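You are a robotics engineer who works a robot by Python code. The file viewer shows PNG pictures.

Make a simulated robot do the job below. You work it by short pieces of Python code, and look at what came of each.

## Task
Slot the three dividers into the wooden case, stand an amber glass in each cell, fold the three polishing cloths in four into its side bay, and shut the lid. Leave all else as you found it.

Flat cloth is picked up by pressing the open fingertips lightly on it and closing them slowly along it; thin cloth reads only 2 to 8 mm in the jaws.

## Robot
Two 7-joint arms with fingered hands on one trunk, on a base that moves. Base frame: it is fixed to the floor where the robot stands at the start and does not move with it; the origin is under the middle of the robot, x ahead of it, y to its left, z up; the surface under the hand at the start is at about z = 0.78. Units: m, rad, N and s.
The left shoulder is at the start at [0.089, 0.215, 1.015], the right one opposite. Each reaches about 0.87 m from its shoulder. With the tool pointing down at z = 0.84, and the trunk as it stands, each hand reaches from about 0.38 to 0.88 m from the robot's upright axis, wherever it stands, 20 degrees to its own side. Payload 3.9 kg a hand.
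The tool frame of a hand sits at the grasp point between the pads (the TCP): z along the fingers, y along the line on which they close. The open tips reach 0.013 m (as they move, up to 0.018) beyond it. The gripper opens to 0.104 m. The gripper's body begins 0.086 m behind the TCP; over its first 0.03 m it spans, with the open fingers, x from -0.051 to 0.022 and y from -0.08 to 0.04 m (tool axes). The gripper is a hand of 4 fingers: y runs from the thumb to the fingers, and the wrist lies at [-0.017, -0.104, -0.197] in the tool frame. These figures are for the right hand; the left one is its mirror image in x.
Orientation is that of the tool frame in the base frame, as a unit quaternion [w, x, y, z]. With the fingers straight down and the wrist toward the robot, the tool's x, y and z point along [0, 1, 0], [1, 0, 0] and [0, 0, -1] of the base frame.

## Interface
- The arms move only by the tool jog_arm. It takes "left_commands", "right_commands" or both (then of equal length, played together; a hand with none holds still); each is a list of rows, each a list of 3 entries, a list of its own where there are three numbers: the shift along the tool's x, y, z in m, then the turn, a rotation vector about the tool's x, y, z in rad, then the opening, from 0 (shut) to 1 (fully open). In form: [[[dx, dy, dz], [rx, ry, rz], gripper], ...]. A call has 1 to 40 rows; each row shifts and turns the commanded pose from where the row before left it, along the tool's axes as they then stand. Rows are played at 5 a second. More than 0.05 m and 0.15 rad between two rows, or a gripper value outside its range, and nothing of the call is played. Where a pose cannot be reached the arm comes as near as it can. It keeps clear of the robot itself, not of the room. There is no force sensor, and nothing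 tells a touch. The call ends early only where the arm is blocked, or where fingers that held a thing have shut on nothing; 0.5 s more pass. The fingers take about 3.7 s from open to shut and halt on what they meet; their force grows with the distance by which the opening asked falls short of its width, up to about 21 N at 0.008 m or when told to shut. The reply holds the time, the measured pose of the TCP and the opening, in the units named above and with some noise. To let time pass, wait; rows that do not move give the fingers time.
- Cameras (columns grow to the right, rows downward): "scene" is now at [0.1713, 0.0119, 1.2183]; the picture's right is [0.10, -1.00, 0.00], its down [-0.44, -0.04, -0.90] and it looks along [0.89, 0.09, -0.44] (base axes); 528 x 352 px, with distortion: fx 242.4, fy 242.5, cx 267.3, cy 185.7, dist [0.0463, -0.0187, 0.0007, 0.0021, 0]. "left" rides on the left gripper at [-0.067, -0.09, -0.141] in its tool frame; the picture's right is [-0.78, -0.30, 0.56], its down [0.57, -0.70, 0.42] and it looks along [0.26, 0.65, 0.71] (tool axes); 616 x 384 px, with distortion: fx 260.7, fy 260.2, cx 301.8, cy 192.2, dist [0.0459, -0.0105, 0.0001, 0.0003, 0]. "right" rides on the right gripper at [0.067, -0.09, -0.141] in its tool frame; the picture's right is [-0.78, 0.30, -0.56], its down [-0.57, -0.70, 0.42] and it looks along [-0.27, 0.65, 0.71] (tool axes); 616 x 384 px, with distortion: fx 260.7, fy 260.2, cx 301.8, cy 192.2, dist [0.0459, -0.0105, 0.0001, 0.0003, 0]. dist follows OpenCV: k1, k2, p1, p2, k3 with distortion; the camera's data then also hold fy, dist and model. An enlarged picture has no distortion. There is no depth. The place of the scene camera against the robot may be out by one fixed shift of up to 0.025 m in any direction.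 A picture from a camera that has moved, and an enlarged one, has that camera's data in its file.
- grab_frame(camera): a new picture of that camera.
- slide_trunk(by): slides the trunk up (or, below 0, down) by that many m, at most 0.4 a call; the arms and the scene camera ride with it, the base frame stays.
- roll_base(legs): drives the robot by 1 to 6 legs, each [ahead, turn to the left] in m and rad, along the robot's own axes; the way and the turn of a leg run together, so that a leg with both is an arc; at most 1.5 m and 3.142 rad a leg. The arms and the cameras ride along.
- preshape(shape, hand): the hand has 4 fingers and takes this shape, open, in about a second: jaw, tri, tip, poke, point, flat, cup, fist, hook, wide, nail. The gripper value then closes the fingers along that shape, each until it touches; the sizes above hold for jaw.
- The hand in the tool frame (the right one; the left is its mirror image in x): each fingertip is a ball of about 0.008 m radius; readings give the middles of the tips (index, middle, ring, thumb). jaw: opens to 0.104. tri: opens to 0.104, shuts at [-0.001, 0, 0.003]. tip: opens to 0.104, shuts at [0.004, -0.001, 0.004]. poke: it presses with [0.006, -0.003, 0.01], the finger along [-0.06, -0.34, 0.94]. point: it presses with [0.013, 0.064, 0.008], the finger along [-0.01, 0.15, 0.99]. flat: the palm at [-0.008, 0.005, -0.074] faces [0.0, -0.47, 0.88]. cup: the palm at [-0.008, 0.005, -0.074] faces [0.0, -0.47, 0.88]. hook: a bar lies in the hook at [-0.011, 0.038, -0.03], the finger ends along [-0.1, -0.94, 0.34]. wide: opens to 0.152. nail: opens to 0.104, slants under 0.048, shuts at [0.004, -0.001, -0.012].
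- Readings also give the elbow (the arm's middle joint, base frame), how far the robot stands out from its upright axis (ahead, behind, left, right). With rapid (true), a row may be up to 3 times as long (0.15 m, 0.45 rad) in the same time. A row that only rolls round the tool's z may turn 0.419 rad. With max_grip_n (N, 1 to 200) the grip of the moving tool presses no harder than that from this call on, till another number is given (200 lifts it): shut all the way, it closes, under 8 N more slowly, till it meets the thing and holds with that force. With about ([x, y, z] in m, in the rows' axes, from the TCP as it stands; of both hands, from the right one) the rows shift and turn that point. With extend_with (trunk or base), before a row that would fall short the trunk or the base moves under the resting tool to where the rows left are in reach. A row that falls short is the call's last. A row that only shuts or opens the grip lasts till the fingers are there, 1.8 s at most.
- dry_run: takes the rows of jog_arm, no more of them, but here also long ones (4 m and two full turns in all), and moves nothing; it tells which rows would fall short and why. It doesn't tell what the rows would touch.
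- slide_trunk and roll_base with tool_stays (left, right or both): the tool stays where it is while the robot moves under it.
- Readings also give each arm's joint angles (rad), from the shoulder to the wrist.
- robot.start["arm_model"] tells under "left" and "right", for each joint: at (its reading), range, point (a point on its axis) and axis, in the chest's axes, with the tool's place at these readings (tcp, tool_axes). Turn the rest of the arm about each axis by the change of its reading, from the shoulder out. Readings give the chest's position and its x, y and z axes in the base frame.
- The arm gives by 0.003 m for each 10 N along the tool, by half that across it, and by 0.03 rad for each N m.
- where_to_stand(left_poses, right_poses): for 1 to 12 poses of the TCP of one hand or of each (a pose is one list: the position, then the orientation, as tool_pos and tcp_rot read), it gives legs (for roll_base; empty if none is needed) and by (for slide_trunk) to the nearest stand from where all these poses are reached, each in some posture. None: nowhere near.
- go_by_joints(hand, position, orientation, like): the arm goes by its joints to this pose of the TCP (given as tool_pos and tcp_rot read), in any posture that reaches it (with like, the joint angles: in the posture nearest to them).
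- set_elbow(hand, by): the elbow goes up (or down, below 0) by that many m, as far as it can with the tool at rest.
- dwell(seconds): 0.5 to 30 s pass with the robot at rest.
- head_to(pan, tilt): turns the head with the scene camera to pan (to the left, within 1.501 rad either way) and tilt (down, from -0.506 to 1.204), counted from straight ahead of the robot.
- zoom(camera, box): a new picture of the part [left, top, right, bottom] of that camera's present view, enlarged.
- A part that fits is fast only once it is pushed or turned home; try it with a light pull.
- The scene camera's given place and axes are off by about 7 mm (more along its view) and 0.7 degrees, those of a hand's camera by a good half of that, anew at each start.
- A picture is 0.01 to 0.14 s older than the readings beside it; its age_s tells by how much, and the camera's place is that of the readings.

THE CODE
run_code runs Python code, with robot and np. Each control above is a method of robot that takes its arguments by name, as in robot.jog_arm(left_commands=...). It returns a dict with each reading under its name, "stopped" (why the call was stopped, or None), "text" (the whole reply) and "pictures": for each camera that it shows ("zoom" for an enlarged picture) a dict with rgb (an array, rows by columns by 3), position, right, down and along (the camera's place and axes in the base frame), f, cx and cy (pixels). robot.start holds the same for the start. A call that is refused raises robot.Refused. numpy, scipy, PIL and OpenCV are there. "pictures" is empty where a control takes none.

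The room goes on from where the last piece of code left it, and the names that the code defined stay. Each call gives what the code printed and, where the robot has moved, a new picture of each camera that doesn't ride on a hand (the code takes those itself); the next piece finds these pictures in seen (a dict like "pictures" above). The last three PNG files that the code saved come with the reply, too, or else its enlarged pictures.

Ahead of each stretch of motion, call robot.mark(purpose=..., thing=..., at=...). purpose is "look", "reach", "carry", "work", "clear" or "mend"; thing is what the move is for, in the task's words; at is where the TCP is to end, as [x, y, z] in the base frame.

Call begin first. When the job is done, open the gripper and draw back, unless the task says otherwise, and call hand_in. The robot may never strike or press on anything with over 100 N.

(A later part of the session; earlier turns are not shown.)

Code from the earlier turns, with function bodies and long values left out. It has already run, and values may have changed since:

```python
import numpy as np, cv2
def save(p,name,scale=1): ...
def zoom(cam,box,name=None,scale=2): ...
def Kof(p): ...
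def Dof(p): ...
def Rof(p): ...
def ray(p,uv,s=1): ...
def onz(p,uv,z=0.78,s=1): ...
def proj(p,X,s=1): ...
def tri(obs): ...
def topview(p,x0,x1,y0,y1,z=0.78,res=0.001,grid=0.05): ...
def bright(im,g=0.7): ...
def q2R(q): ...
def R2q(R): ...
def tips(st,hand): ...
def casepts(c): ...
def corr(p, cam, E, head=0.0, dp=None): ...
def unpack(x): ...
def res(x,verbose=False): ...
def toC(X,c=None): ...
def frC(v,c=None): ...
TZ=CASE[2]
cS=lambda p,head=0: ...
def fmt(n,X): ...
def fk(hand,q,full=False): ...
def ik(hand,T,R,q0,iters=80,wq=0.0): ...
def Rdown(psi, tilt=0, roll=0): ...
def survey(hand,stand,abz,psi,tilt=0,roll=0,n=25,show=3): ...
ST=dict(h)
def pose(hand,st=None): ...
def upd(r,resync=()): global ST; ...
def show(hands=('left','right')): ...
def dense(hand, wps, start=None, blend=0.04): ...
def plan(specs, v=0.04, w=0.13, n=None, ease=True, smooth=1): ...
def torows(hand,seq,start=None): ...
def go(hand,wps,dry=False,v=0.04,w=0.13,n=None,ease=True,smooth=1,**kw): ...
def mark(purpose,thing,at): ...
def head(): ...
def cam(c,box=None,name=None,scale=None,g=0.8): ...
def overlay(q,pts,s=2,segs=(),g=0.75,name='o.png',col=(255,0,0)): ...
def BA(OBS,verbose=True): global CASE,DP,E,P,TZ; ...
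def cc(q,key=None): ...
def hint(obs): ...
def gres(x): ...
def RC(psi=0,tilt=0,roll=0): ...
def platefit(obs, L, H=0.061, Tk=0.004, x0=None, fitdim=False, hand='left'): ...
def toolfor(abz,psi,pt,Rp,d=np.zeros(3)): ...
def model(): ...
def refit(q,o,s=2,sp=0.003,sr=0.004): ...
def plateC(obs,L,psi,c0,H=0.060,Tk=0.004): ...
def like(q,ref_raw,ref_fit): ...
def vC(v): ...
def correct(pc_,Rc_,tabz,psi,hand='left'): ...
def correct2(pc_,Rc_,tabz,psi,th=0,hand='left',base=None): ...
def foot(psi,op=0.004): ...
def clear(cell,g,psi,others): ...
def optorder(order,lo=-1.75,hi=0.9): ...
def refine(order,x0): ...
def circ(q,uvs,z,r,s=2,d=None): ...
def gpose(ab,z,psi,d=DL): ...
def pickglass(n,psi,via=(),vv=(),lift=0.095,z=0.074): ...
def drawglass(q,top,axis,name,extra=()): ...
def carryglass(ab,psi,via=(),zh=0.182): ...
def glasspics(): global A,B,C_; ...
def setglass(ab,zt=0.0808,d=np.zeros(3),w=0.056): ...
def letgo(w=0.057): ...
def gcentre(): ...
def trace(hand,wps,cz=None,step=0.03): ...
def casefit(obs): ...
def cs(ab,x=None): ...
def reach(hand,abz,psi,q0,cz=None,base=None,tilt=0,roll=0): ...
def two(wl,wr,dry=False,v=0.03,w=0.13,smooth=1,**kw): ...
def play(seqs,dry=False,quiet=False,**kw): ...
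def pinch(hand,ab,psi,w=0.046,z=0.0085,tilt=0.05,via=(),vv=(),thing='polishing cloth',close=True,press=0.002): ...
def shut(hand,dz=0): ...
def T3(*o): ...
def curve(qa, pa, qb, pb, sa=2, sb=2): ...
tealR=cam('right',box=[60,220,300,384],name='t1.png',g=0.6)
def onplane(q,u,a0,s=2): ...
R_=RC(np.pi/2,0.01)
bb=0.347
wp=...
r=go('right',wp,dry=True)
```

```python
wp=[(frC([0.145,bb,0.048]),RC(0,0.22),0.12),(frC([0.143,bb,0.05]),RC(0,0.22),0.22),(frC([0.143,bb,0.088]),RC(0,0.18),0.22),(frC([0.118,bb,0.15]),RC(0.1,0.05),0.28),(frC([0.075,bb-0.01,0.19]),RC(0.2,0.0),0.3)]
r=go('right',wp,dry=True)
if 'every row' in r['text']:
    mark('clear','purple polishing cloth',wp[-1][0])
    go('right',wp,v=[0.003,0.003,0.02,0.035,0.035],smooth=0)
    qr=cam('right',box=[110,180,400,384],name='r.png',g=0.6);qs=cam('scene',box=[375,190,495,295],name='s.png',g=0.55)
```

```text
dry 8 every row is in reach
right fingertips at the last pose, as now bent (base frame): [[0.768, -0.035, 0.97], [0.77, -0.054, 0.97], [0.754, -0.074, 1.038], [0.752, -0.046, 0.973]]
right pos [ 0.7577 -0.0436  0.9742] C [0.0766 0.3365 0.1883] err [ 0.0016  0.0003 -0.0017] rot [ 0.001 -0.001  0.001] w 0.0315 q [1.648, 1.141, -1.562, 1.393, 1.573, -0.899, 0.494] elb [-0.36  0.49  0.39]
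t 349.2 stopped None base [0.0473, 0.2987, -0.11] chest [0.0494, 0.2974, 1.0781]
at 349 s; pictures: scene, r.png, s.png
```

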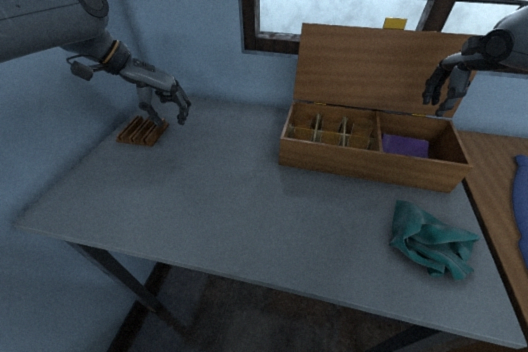

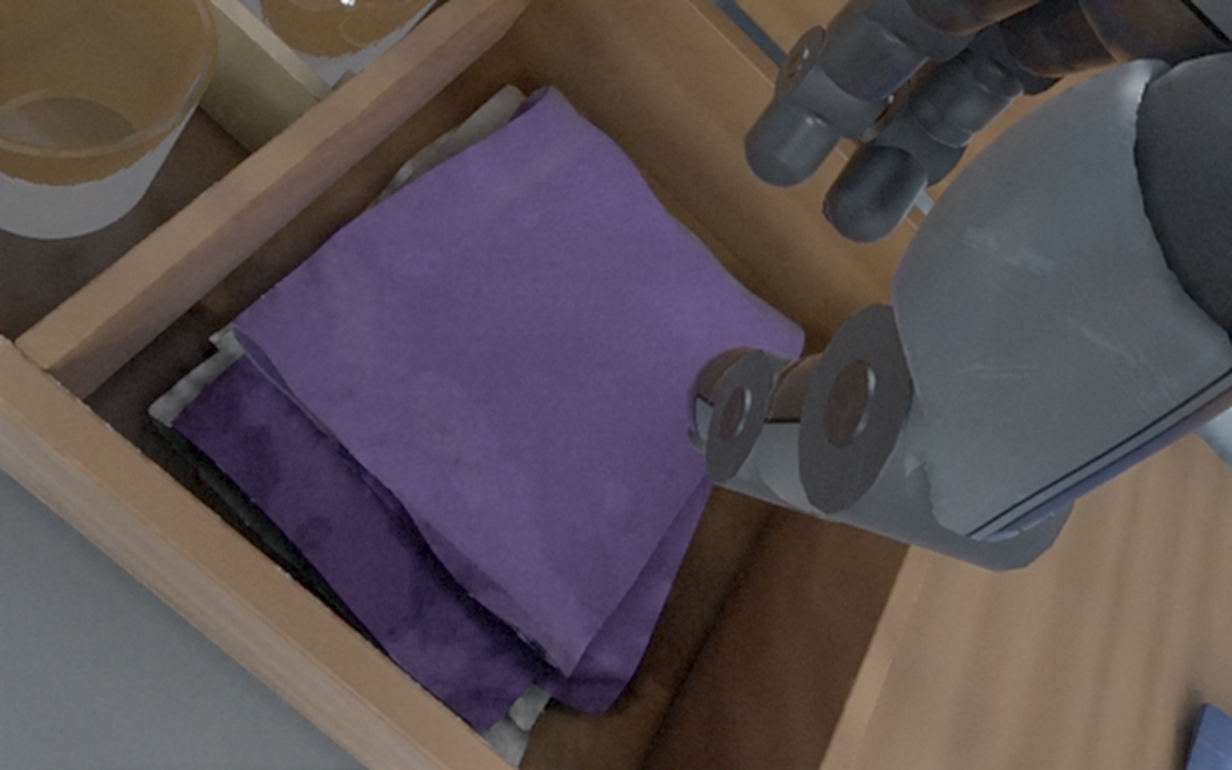

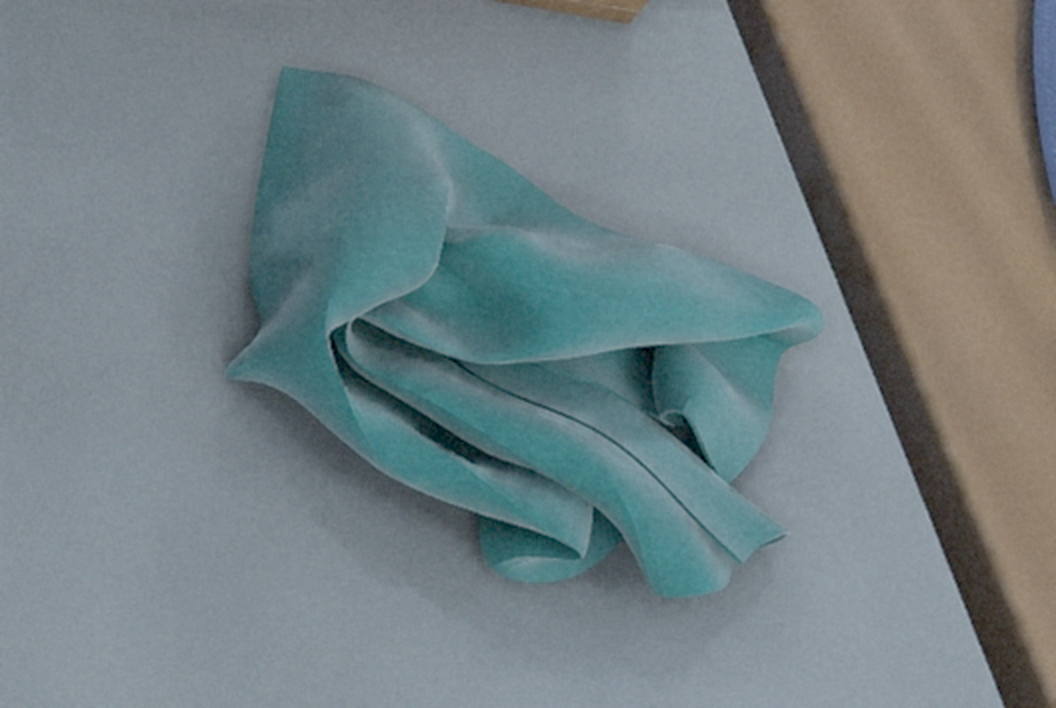

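```python
for nm,uv,h in [('crease L',(550,87),0.04),('crease R',(803,332),0.04),('top near L',(232,325),0.032),('top near R',(570,675),0.032),('low near L',(172,427),0.022),('low near R',(488,735),0.022),('low other R',(600,712),0.022),('white near L',(150,408),0.018),('white far L',(512,85),0.018)]:
    print(nm,toC(onz(qr,uv,TZ+h,2)).round(4))
z_=cam('right',box=[190,300,300,384],name='r.png',g=0.45)
z2_=cam('scene',box=[370,115,450,170],name='s.png',g=0.5)
```

```text
crease L [0.1644 0.2845 0.04  ]
crease R [0.163 0.406 0.04 ]
top near L [0.0513 0.2701 0.032 ]
top near R [0.0399 0.3992 0.032 ]
low near L [0.0276 0.278  0.022 ]
low near R [0.0196 0.3919 0.022 ]
low other R [0.0398 0.4163 0.022 ]
white near L [0.0283 0.2706 0.018 ]
white far L [0.1685 0.2747 0.018 ]
at 349 s; pictures: r.png, s.png
```

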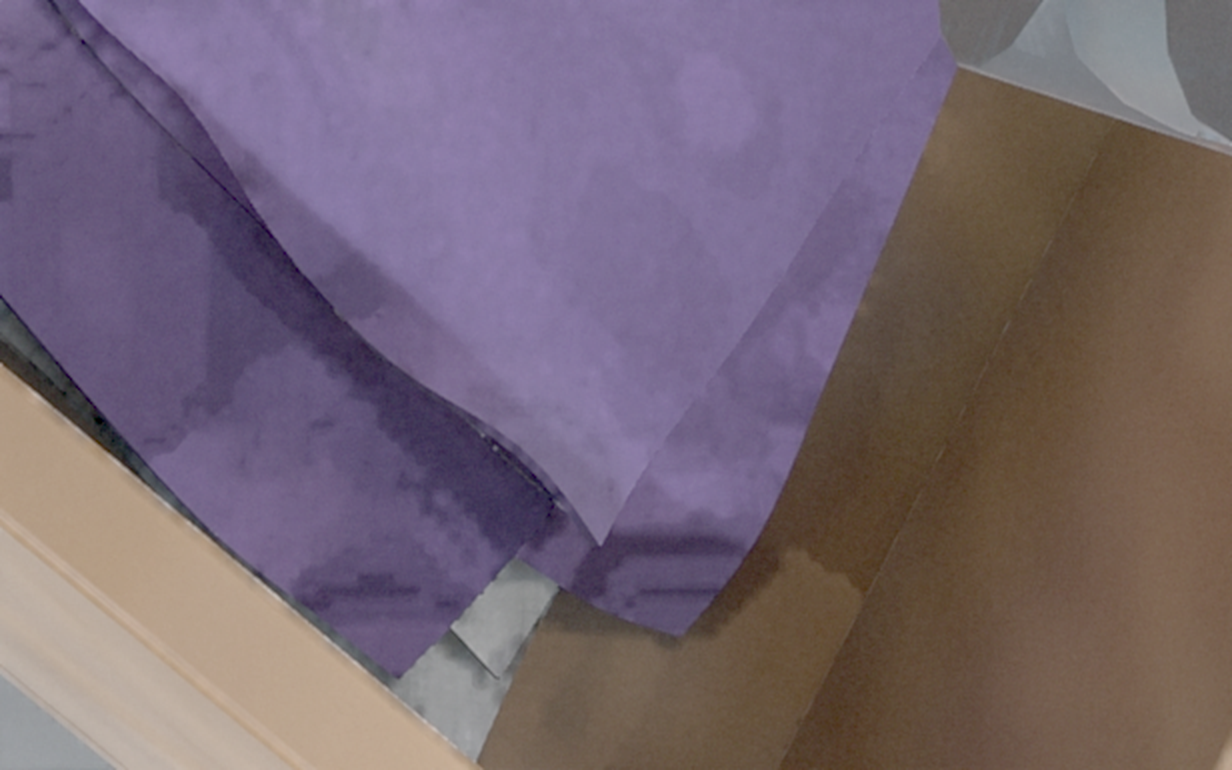

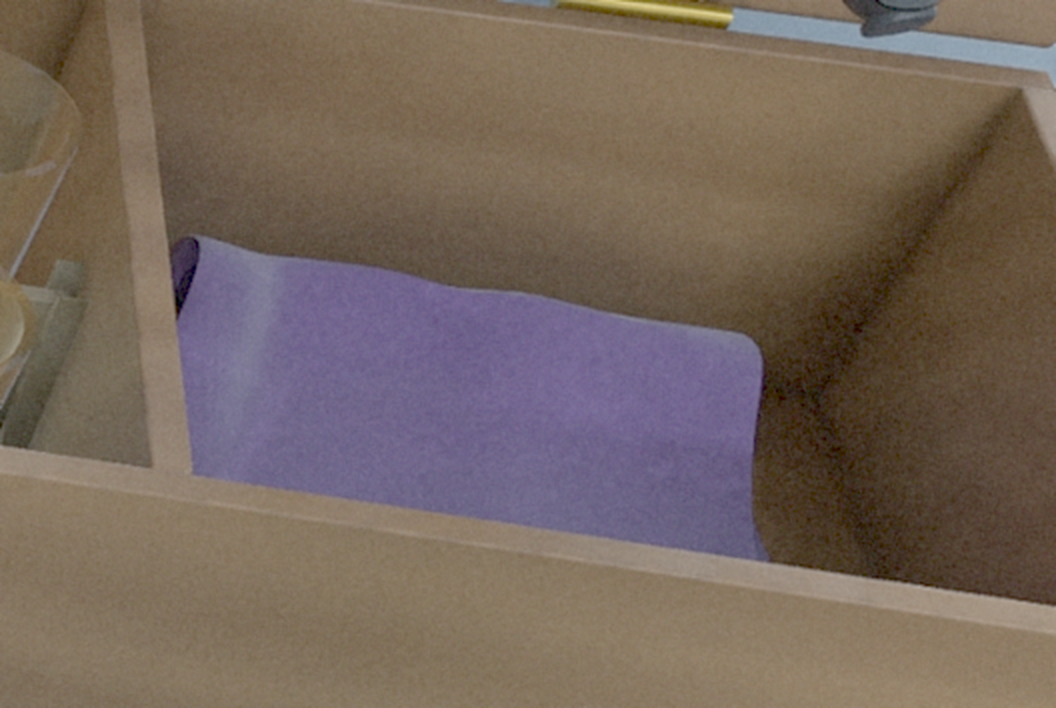

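```python
T1=toC(onz(qs,(283,67),TZ+0.002,2));print(T1.round(4),toC(onz(qs,(250,290),TZ+0.002,2)).round(4),toC(onz(qs,(355,77),TZ+0.005,2)).round(4))
print(toC(onz(tealR,(960,128),TZ+0.002,2)).round(4),toC(onz(tealR,(978,220),TZ+0.004,2)).round(4),toC(onz(tealR,(650,124),TZ+0.002,2)).round(4))
print('dome top',T3((tealR,(640,277),2),(qs,(436,275),2)))
ps=0.72
tcp=np.array([T1[0]-0.034*np.cos(ps),T1[1]+0.034*np.sin(ps)])
mark('reach','teal polishing cloth, far-left corner',frC([tcp[0],tcp[1],0.007]))
upd(robot.roll_base(legs=[[-0.08,0]]),resync=('left','right'));show()
wl=[(frC([-0.19,-0.2,0.17]),RC(-0.6,0,-0.2),0.35),(frC([-0.16,-0.12,0.2]),RC(-0.3,0,-0.5),0.35)]
wr=[(frC([-0.085,0.325,0.16]),RC(0.5,0),0.3),(frC([tcp[0],tcp[1],0.065]),RC(ps,0),0.29)]
r=two(wl,wr,dry=True,v=0.035)
if 'every row' in r['text']:
    two(wl,wr,v=0.035)
    qr=cam('right',name='r.png',g=0.55);ql=cam('left',name='l.png',g=0.55)
    print(toC(tips(ST,'right')).round(4))
```

```text
[-0.056   0.3124  0.002 ] [-0.1584  0.2904  0.002 ] [-0.0576  0.3363  0.005 ]
[-0.0544  0.3187  0.002 ] [-0.0582  0.3465  0.004 ] [-0.141   0.2985  0.002 ]
dome top (array([-0.1572,  0.3383,  0.0266]), array([0.0005, 0.0005]))
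left pos [0.6244 0.5773 0.9385] C [-0.1437 -0.2591  0.1526] err [0. 0. 0.] rot [0. 0. 0.] w 0.0304 q [1.471, 1.457, -1.408, 1.459, 2.285, -1.082, -0.857] elb [-0.53 -0.37  0.38]
right pos [ 0.6769 -0.0326  0.9772] C [-0.005   0.3371  0.1913] err [0. 0. 0.] rot [0. 0. 0.] w 0.0315 q [1.649, 1.143, -1.562, 1.395, 1.573, -0.901, 0.496] elb [-0.44  0.49  0.39]
t 350.6 stopped None base [-0.0325, 0.3098, -0.111] chest [-0.032, 0.3064, 1.0781]
dry 9 every row is in reach
left fingertips at the last pose, as now bent (base frame): [[0.607, 0.423, 0.985], [0.615, 0.439, 0.976], [0.607, 0.492, 1.017], [0.568, 0.451, 0.982]]
right fingertips at the last pose, as now bent (base frame): [[0.617, 0.0, 0.845], [0.628, -0.016, 0.845], [0.614, -0.049, 0.903], [0.583, -0.033, 0.846]]
left pos [0.5907 0.4415 0.985 ] C [-0.1577 -0.1199  0.1991] err [ 0.0022 -0.0004 -0.0009] rot [-0.002 -0.001  0.004] w 0.0357 q [1.607, 1.541, -1.497, 1.857, 2.154, -0.742, 0.318] elb [-0.56 -0.37  0.4 ]
right pos [ 0.6031 -0.02    0.8498] C [-0.0798  0.3351  0.0639] err [ 0.0017 -0.0005 -0.0011] rot [0.001 0.002 0.001] w 0.0315 q [1.386, 1.292, -1.497, 1.625, 1.806, -0.681, -0.145] elb [-0.47  0.54  0.35]
t 353.0 stopped None base [-0.0324, 0.3098, -0.111] chest [-0.0295, 0.3063, 1.0792]
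[[-0.0686  0.3136  0.0592]
 [-0.0555  0.3281  0.0607]
 [-0.0659  0.3626  0.117 ]
 [-0.0989  0.3505  0.0609]]
at 353 s; pictures: scene, r.png, l.png
```

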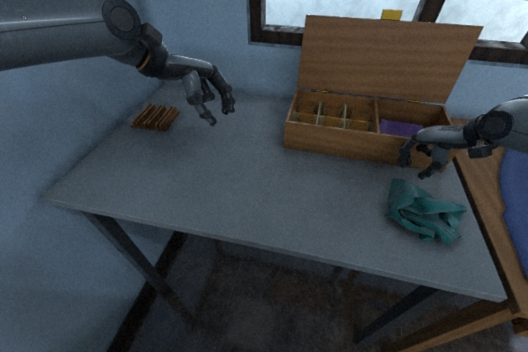

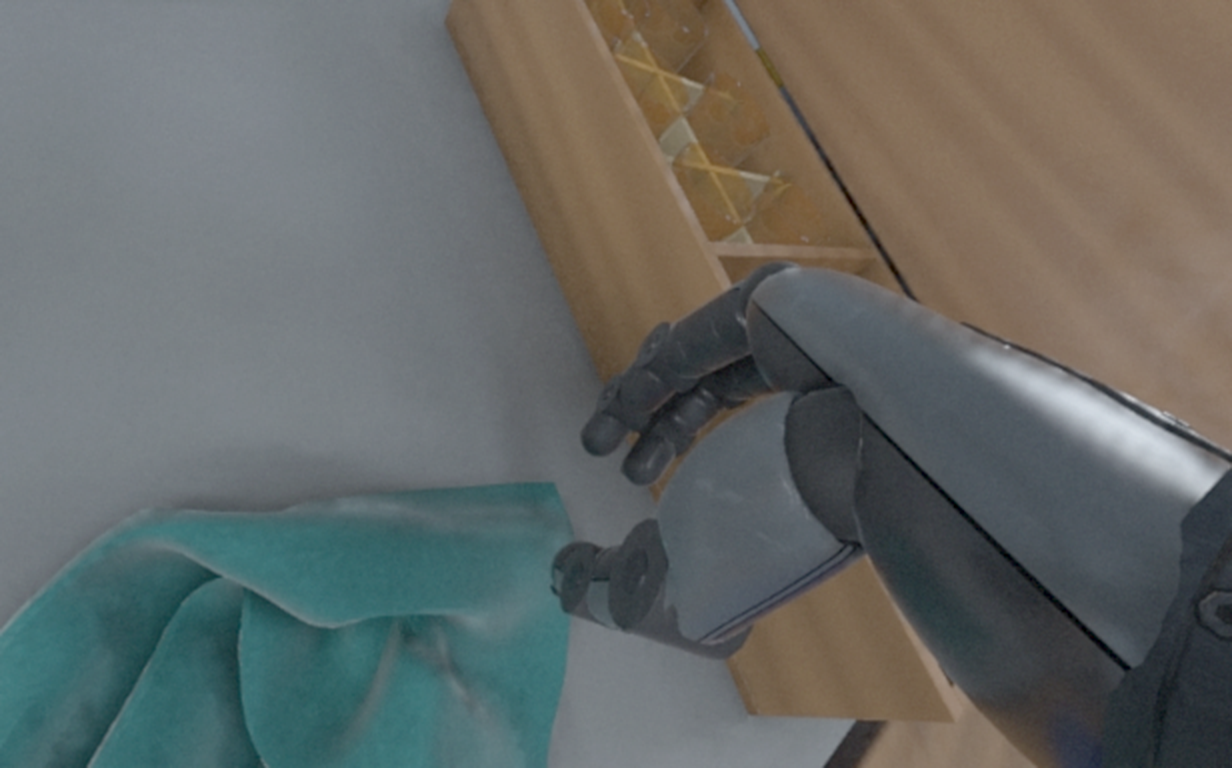

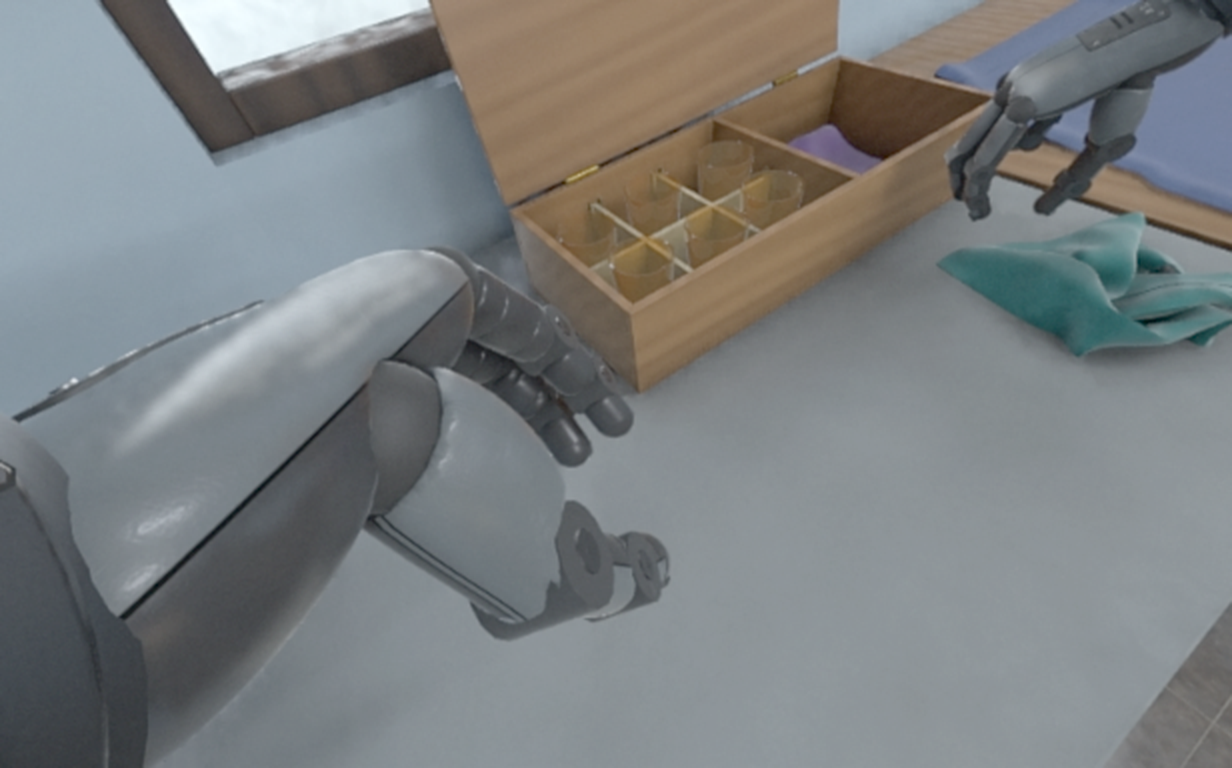

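```python
print(toC(onz(qr,(553,483),TZ+0.002,2)).round(4),toC(onz(qr,(400,491),TZ+0.002,2)).round(4),toC(onz(qr,(570,530),TZ+0.004,2)).round(4))
print('case front',toC(onz(qr,(750,715),TZ,2)).round(4),toC(onz(qr,(447,20),TZ,2)).round(4))
qz=cam('right',box=[170,210,340,340])
tp=toC(tips(ST,'right'));sh=np.array([-0.005,0.004,0])
overlay(qz,[frC([t[0]+sh[0],t[1]+sh[1],z]) for t in tp[[0,1,3]] for z in (0.003,0.02)],g=0.5)
z_=cam('left',box=[450,80,616,190],name='l.png',g=0.5)
```

```text
[-0.056   0.3173  0.002 ] [-0.1209  0.3007  0.002 ] [-0.0581  0.3394  0.004 ]
case front [0.0001 0.4488 0.    ] [0.0019 0.0104 0.    ]
at 353 s; pictures: o.png, l.png
```

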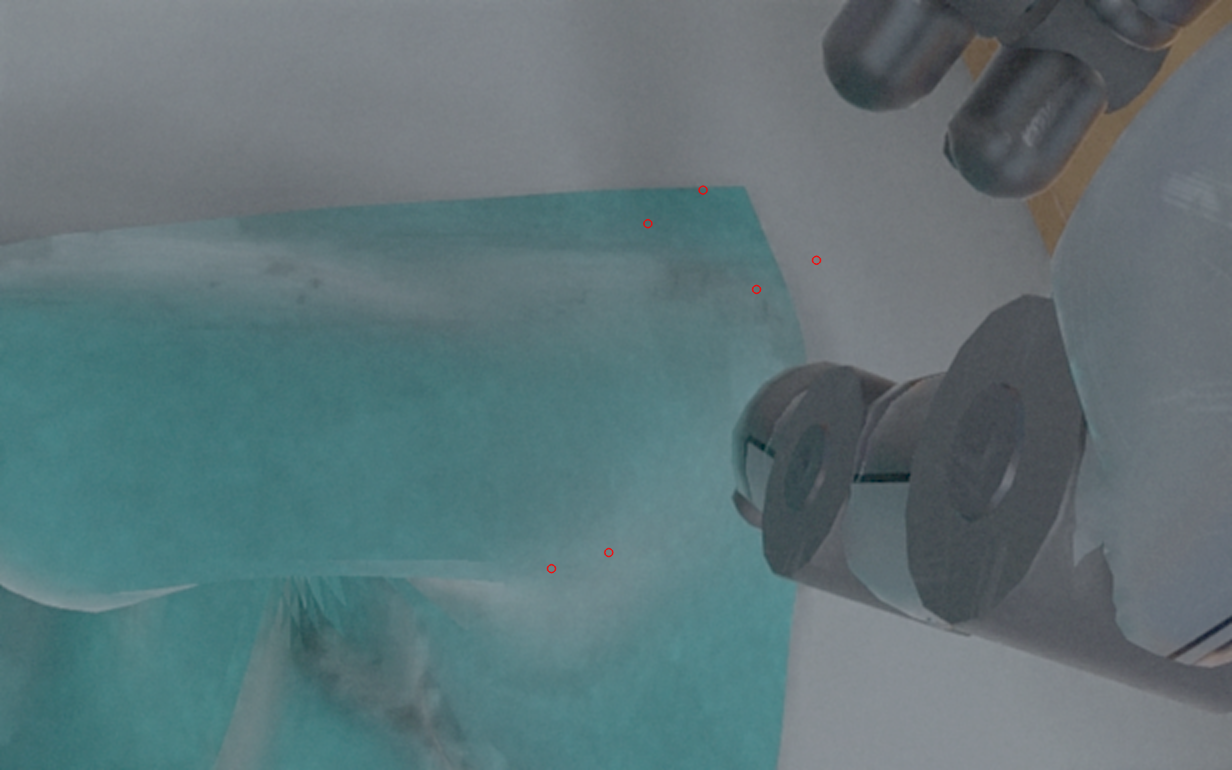

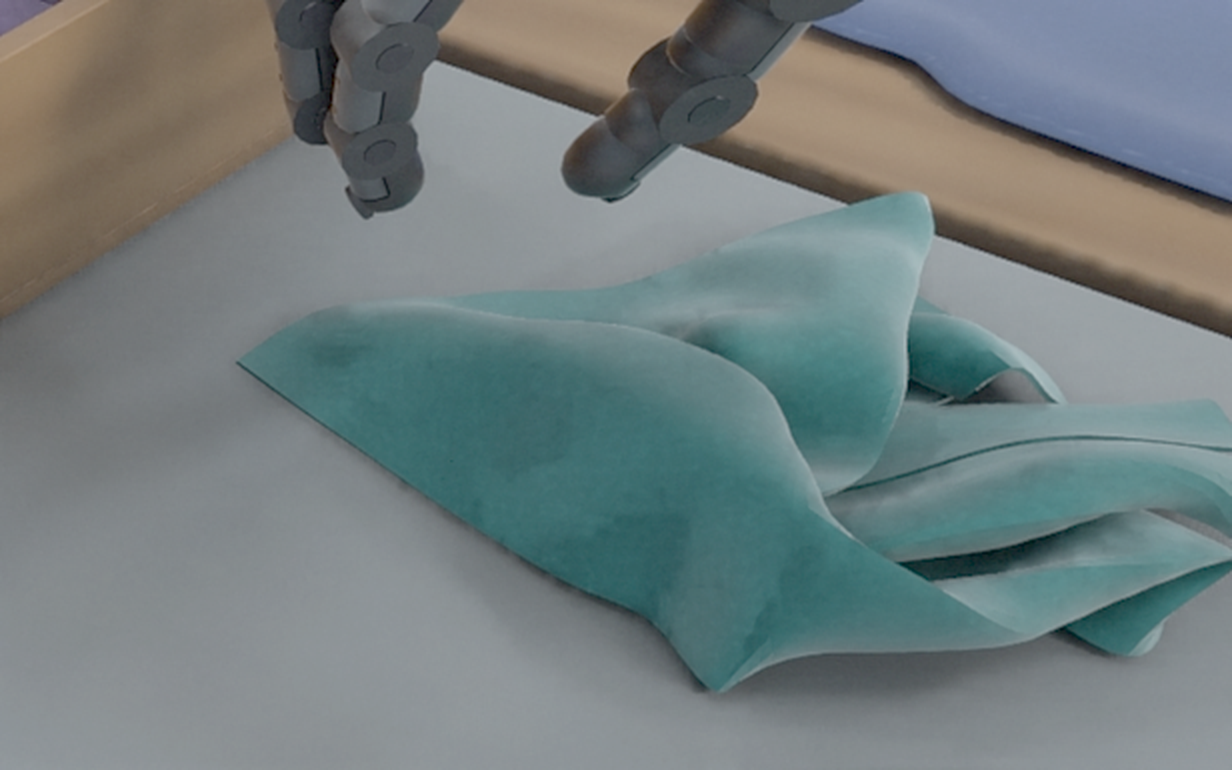

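```python
R_=RC(0.72,0.01);p_=frC([-0.087,0.3395,0.005])
mark('reach','teal polishing cloth, far-left corner',p_)
go('right',[(p_+[0,0,0.025],R_,0.29),(p_+[0,0,0.007],),(p_,)],v=[0.018,0.009,0.003],smooth=0)
print(toC(tips(ST,'right')).round(4))
ez=ST['right_tool_pos'][2]-p_[2]
dz=-0.001 if ez>0.0015 else -0.003
gs=[0.29,0.25,0.21,0.17,0.13,0.09,0.05,0,0,0]
play({'right':[(p_+[0,0,dz-0.0012*min(i,5)/5],R_,g) for i,g in enumerate(gs)]});print(ST['right_fingertips'])
qr=cam('right',box=[170,150,400,330],name='r.png',g=0.5);z_=cam('left',box=[440,70,606,180],name='l.png',g=0.5)
```

```text
right pos [ 0.5972 -0.0242  0.7938] C [-0.085   0.3401  0.0079] err [ 0.0018 -0.0009  0.0029] rot [ 0.001 -0.004  0.004] w 0.0319 q [1.314, 1.258, -1.555, 1.613, 1.759, -0.557, -0.152] elb [-0.46  0.54  0.33]
t 354.7 stopped None base [-0.0324, 0.3098, -0.111] chest [-0.0302, 0.3064, 1.0793]
[[-0.0737  0.3186  0.0034]
 [-0.0607  0.3331  0.005 ]
 [-0.0718  0.3678  0.0611]
 [-0.1041  0.3554  0.0046]]
right pos [ 0.5983 -0.0231  0.7932] C [-0.0841  0.3389  0.0073] err [0.0029 0.0002 0.0045] rot [-0.005 -0.003  0.004] w 0.0065 q [1.311, 1.257, -1.552, 1.609, 1.761, -0.55, -0.155] elb [-0.46  0.54  0.33]
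t 357.3 stopped None base [-0.0324, 0.3098, -0.111] chest [-0.0303, 0.3067, 1.0792]
[[0.0085, 0.0101, 0.0037], [-0.0104, 0.008, 0.0022], [-0.0299, -0.0046, -0.0639], [0.0005, -0.0054, 0.0006]]
at 357 s; pictures: scene, r.png, l.png
```

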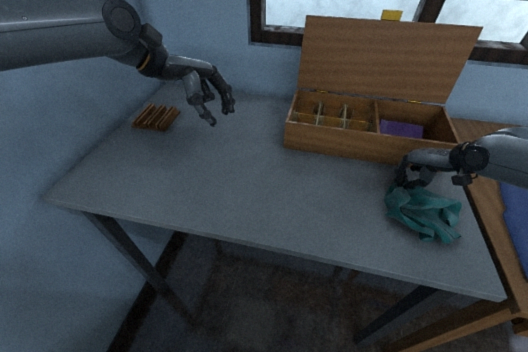

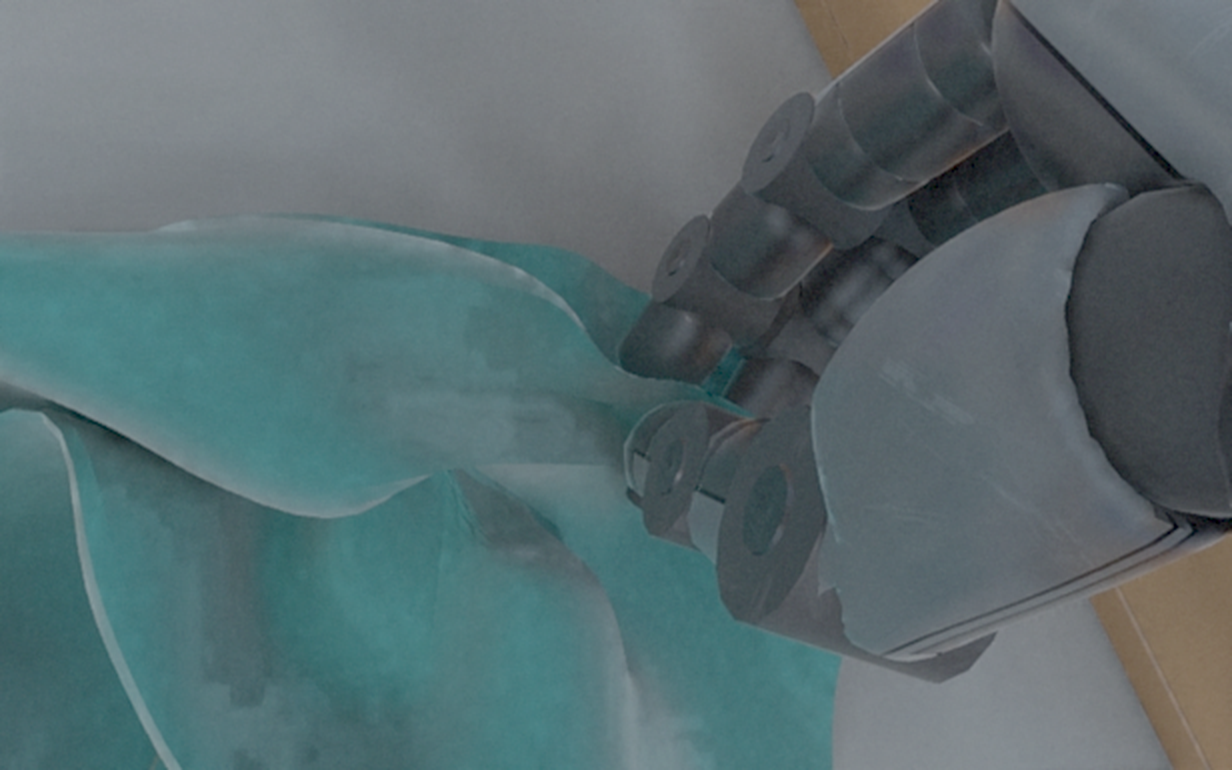

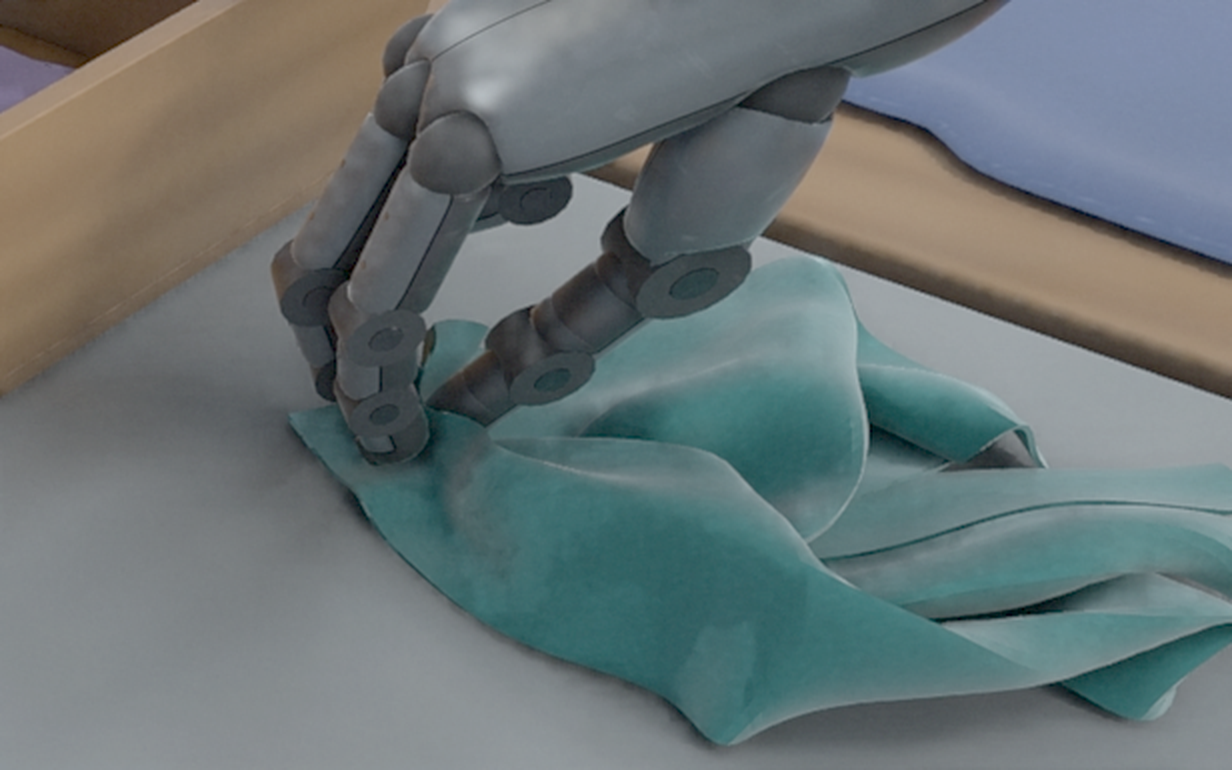

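```python
wr=[(frC([-0.09,0.34,0.04]),RC(0.72,0.01)),(frC([-0.14,0.335,0.2]),RC(0.6,0.15)),(frC([-0.145,0.29,0.35]),RC(0.35,0.35)),(frC([-0.125,0.23,0.43]),RC(0.15,0.45))]
trace('right',wr)
r=go('right',wr,dry=True)
if 'every row' in r['text']:
    mark('work','teal polishing cloth: lift it by a corner so it hangs out',wr[-1][0])
    go('right',wr,v=[0.012,0.03,0.033,0.025])
    qs=cam('scene',box=[320,10,500,190],name='s.png',g=0.55);ql=cam('left',name='l.png',g=0.6);qr=cam('right',name='r.png',g=0.6)
```

```text
err 0.0002 minb 0.253 margin 0.37 [ 1.88  1.43 -1.31  2.03  1.19 -1.1   1.09] elb [-0.51  0.53  0.44] wr [-0.3   0.27  0.56]
dry 14 every row is in reach
right fingertips at the last pose, as now bent (base frame): [[0.587, 0.098, 1.215], [0.584, 0.079, 1.216], [0.544, 0.06, 1.27], [0.571, 0.09, 1.212]]
right pos [0.5756 0.0903 1.2148] C [-0.1227  0.2298  0.4289] err [ 0.0023 -0.0002 -0.0011] rot [-0.001  0.005 -0.005] w 0.0042 q [1.881, 1.428, -1.311, 2.025, 1.197, -1.091, 1.087] elb [-0.51  0.53  0.44]
t 361.9 stopped None base [-0.0324, 0.3098, -0.111] chest [-0.0295, 0.3061, 1.079]
at 364 s; pictures: scene, s.png, l.png, r.png
```

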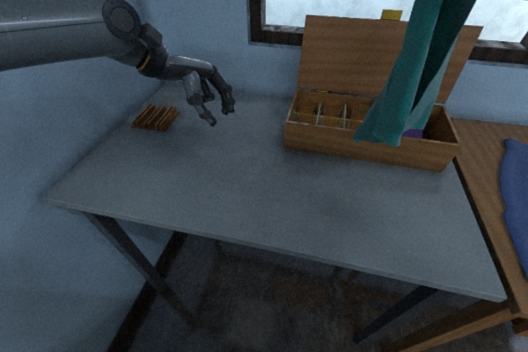

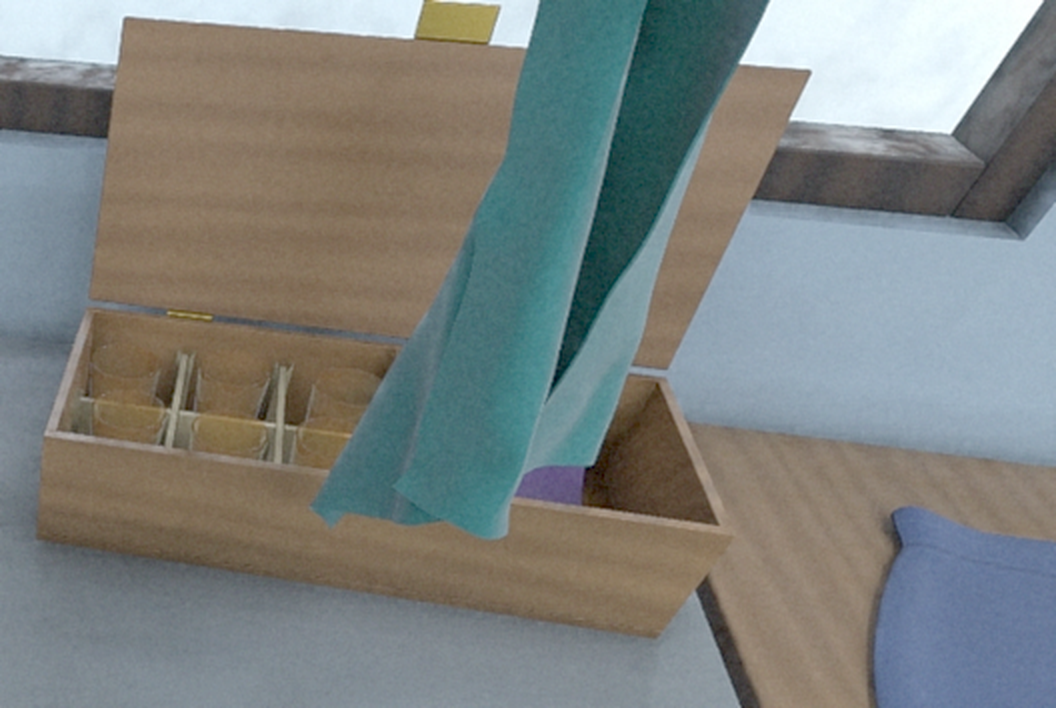

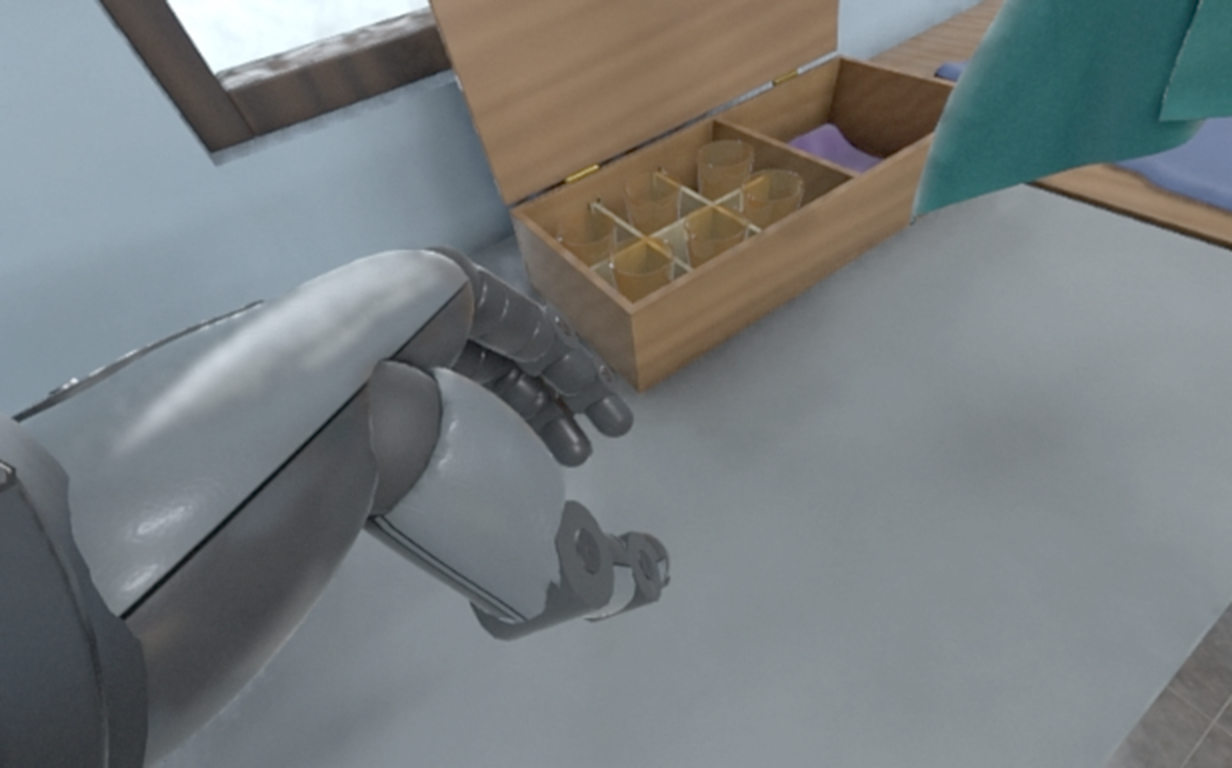

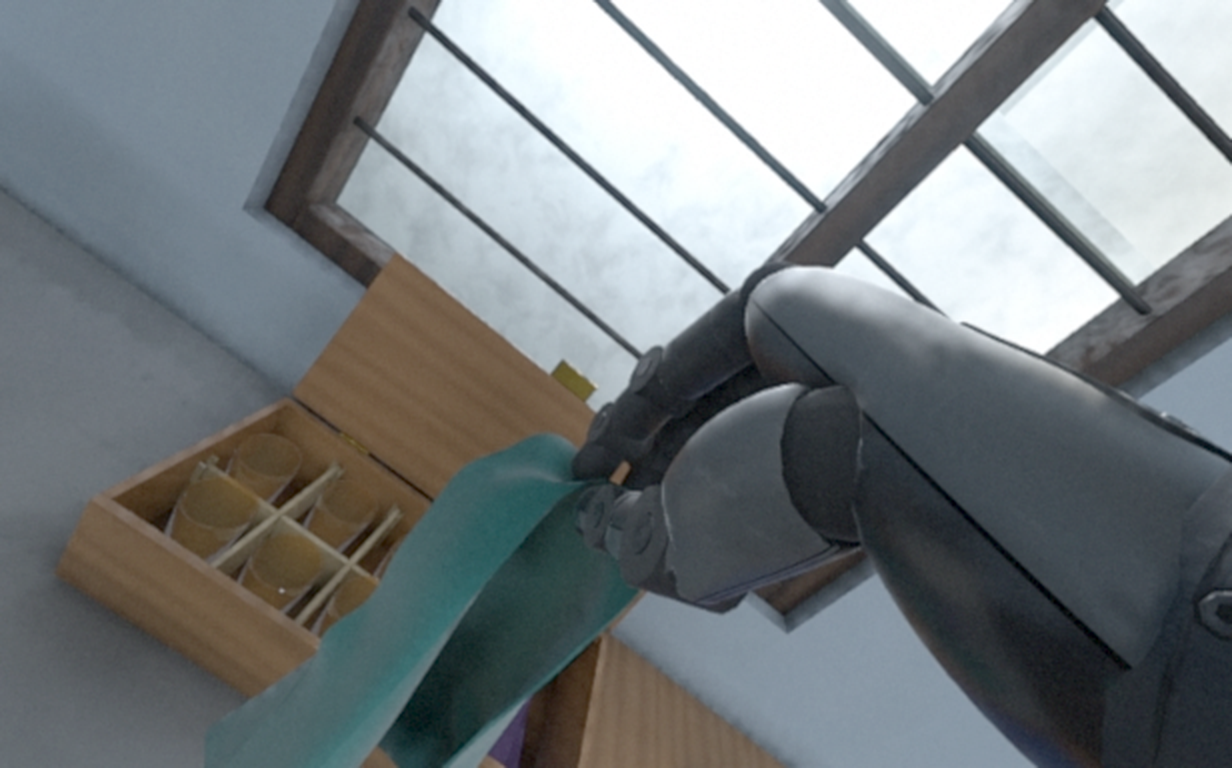

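```python
zs=cam('scene',box=[340,70,440,150],name='s.png',g=0.5);zl=cam('left',box=[440,0,616,120],name='l.png',g=0.45)
print('corner',T3((qs,(396,486),2),(ql,(1161,120),2)))
print('lowest',T3((qs,(330,527),2),(ql,(912,222),2)))
```

```text
corner (array([-0.1652,  0.1928,  0.2048]), array([0.0001, 0.0001]))
lowest (array([-0.075 ,  0.1901,  0.111 ]), array([0.0015, 0.0015]))
at 365 s; pictures: s.png, l.png
```

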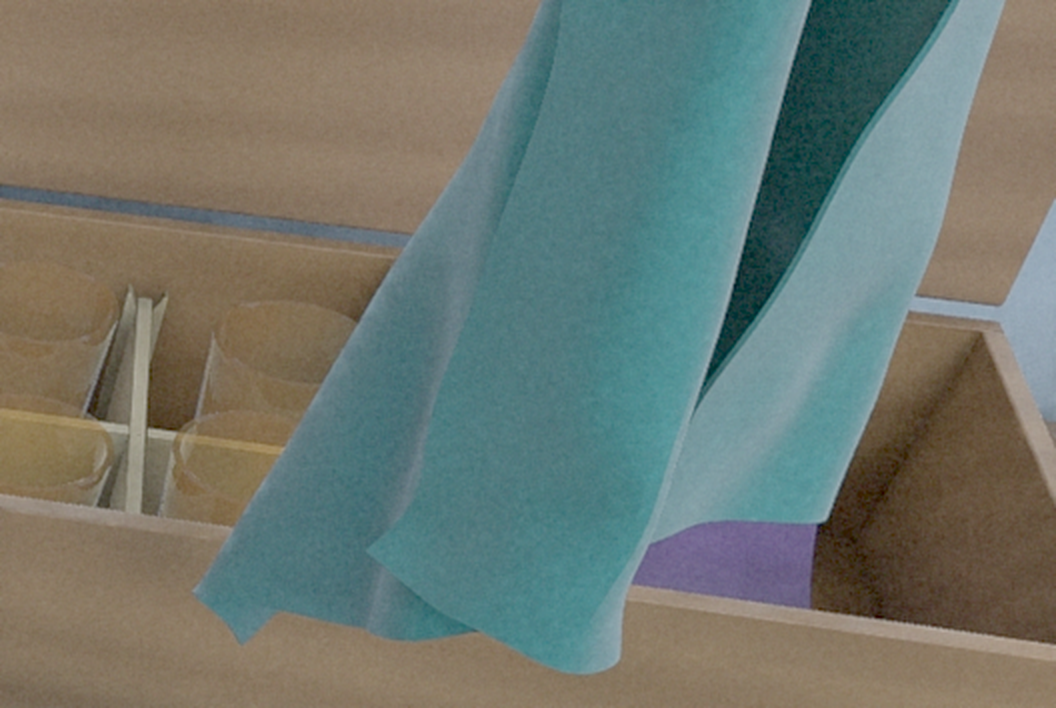

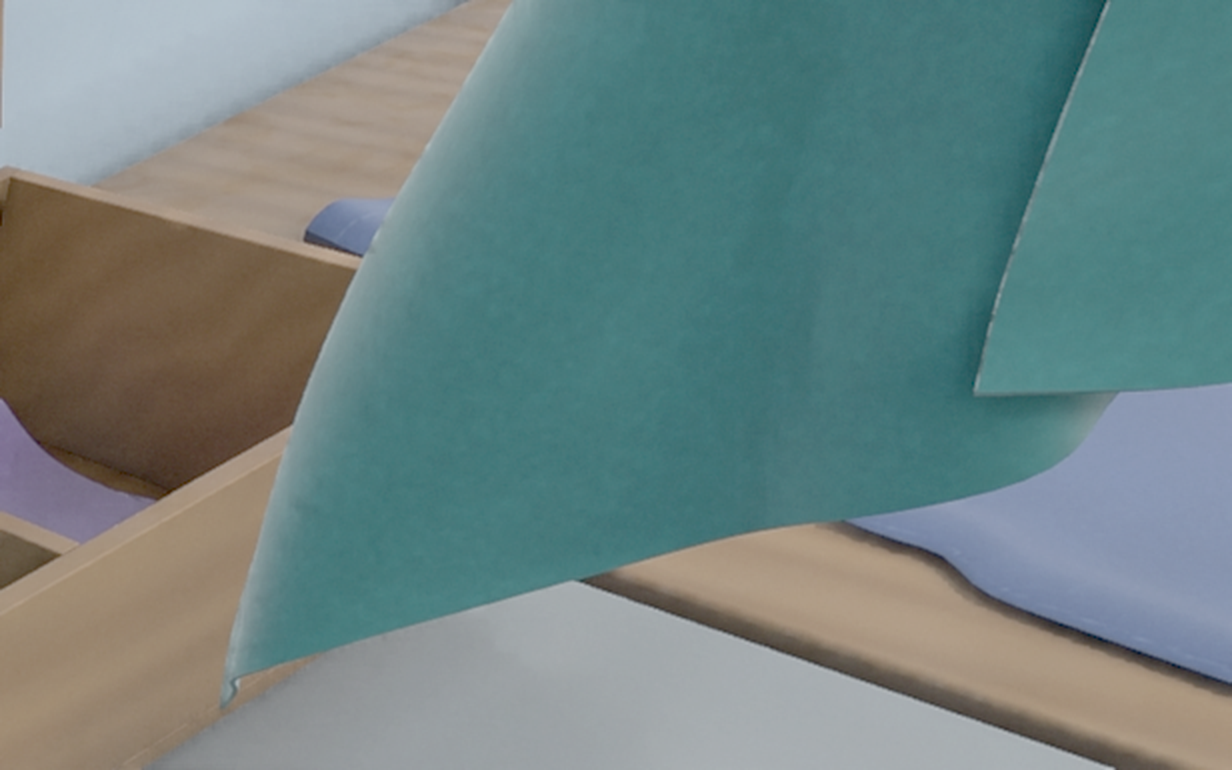

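```python
print('corner',T3((zs,(367,550),2),(zl,(976,394),2)))
print('vertical hem');curve(zs,[(400,518),(420,450),(445,375),(480,280)],zl,[(976,394),(990,325),(1015,245),(1050,150),(1085,60),(1108,0)])
print('lower hem');curve(zl,[(1050,393),(1120,391),(1228,383)],zs,[(367,550),(420,597),(480,632),(540,661),(590,673),(620,660)])
print('body hem');curve(zl,[(400,632),(600,572),(780,527),(950,500),(1040,475),(1090,435)],zs,[(195,595),(275,612),(365,628),(410,640),(470,632),(520,615),(600,570)])
for u in [(590,673),(620,650)]:
    o,d=ray(zs,u,2)
    for t in (0.46,0.48,0.5,0.52):
        X=o+d/np.linalg.norm(d)*t;print(u,toC(X).round(3),round(np.linalg.norm(X-ST['right_tool_pos']),3))
print(np.linalg.norm(frC([-0.165,0.193,0.205])-ST['right_tool_pos']))
```

```text
corner (array([-0.164 ,  0.1861,  0.2064]), array([0.0002, 0.0002]))
vertical hem
(400, 518) [-0.16    0.1912  0.2129] [0. 0.]
(420, 450) [-0.1566  0.1907  0.2275] [0. 0.]
(445, 375) [-0.1536  0.1906  0.2432] [0. 0.]
(480, 280) [-0.1499  0.1909  0.2571] [0.0048 0.0048]
lower hem
(1050, 393) [-0.171   0.1911  0.2067] [0. 0.]
(1120, 391) [-0.1776  0.194   0.2078] [0. 0.]
(1228, 383) [-0.1867  0.2015  0.2088] [0. 0.]
body hem
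(400, 632) [-0.1037  0.1803  0.1452] [0. 0.]
(600, 572) [-0.1267  0.194   0.1606] [0. 0.]
(780, 527) [-0.1473  0.1986  0.1746] [0. 0.]
(950, 500) [-0.1679  0.1902  0.1897] [0. 0.]
(1040, 475) [-0.175   0.1961  0.1937] [0. 0.]
(1090, 435) [-0.1757  0.2057  0.1965] [0. 0.]
(590, 673) [-0.227  0.216  0.229] 0.226
(590, 673) [-0.211  0.222  0.217] 0.229
(590, 673) [-0.196  0.228  0.206] 0.234
(590, 673) [-0.18   0.234  0.195] 0.241
(620, 650) [-0.225  0.22   0.233] 0.221
(620, 650) [-0.209  0.226  0.222] 0.224
(620, 650) [-0.194  0.232  0.211] 0.229
(620, 650) [-0.178  0.239  0.2  ] 0.235
0.23085894299799314
at 365 s; pictures: none, as the robot has not moved
```

```python
wr=[(frC([-0.11,0.205,0.43]),RC(0.7,0.45)),(frC([-0.095,0.18,0.43]),RC(1.3,0.45))]
wl=[(frC([-0.18,-0.01,0.225]),RC(0.0,0,-0.8),0.3),(frC([-0.195,0.10,0.245]),RC(0.35,0,-1.05),0.25)]
trace('left',wl);trace('right',wr)
r=two(wl,wr,dry=True,v=0.03,w=0.1)
if 'every row' in r['text']:
    mark('reach','teal polishing cloth, second corner',frC([-0.155,0.205,0.215]))
    two(wl,wr,v=0.03,w=0.1)
    qs=cam('scene',box=[290,20,470,160],name='s.png',g=0.55);ql=cam('left',name='l.png',g=0.55)
```

```text
err 0.0002 minb -0.373 margin 0.17 [ 1.39  1.3  -1.42  2.34  0.35 -0.77  2.71] elb [-0.5  -0.35  0.35] wr [-0.35 -0.03  0.33]
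err 0.0001 minb 0.254 margin 0.50 [ 1.7   1.05 -0.94  1.17  2.33 -1.23 -0.62] elb [-0.43  0.47  0.41] wr [-0.13  0.36  0.56]
dry 14 every row is in reach
left fingertips at the last pose, as now bent (base frame): [[0.552, 0.226, 1.036], [0.55, 0.236, 1.018], [0.505, 0.288, 1.031], [0.499, 0.221, 1.028]]
right fingertips at the last pose, as now bent (base frame): [[0.609, 0.149, 1.215], [0.625, 0.138, 1.215], [0.627, 0.094, 1.27], [0.611, 0.132, 1.211]]
left pos [0.5248 0.2286 1.0297] C [-0.1927  0.1002  0.2438] err [ 0.0023 -0.0005 -0.0012] rot [-0.001  0.    -0.003] w 0.0262 q [1.374, 1.292, -1.407, 2.335, 0.36, -0.771, 2.7] elb [-0.5  -0.35  0.35]
right pos [0.6117 0.1356 1.2144] C [-0.0934  0.1799  0.4285] err [ 0.0016 -0.0001 -0.0015] rot [-0.003  0.002  0.002] w 0.0042 q [1.677, 1.035, -0.909, 1.162, 2.311, -1.239, -0.618] elb [-0.42  0.46  0.41]
t 367.9 stopped None base [-0.0324, 0.3098, -0.111] chest [-0.0295, 0.306, 1.0786]
at 369 s; pictures: scene, s.png, l.png
```

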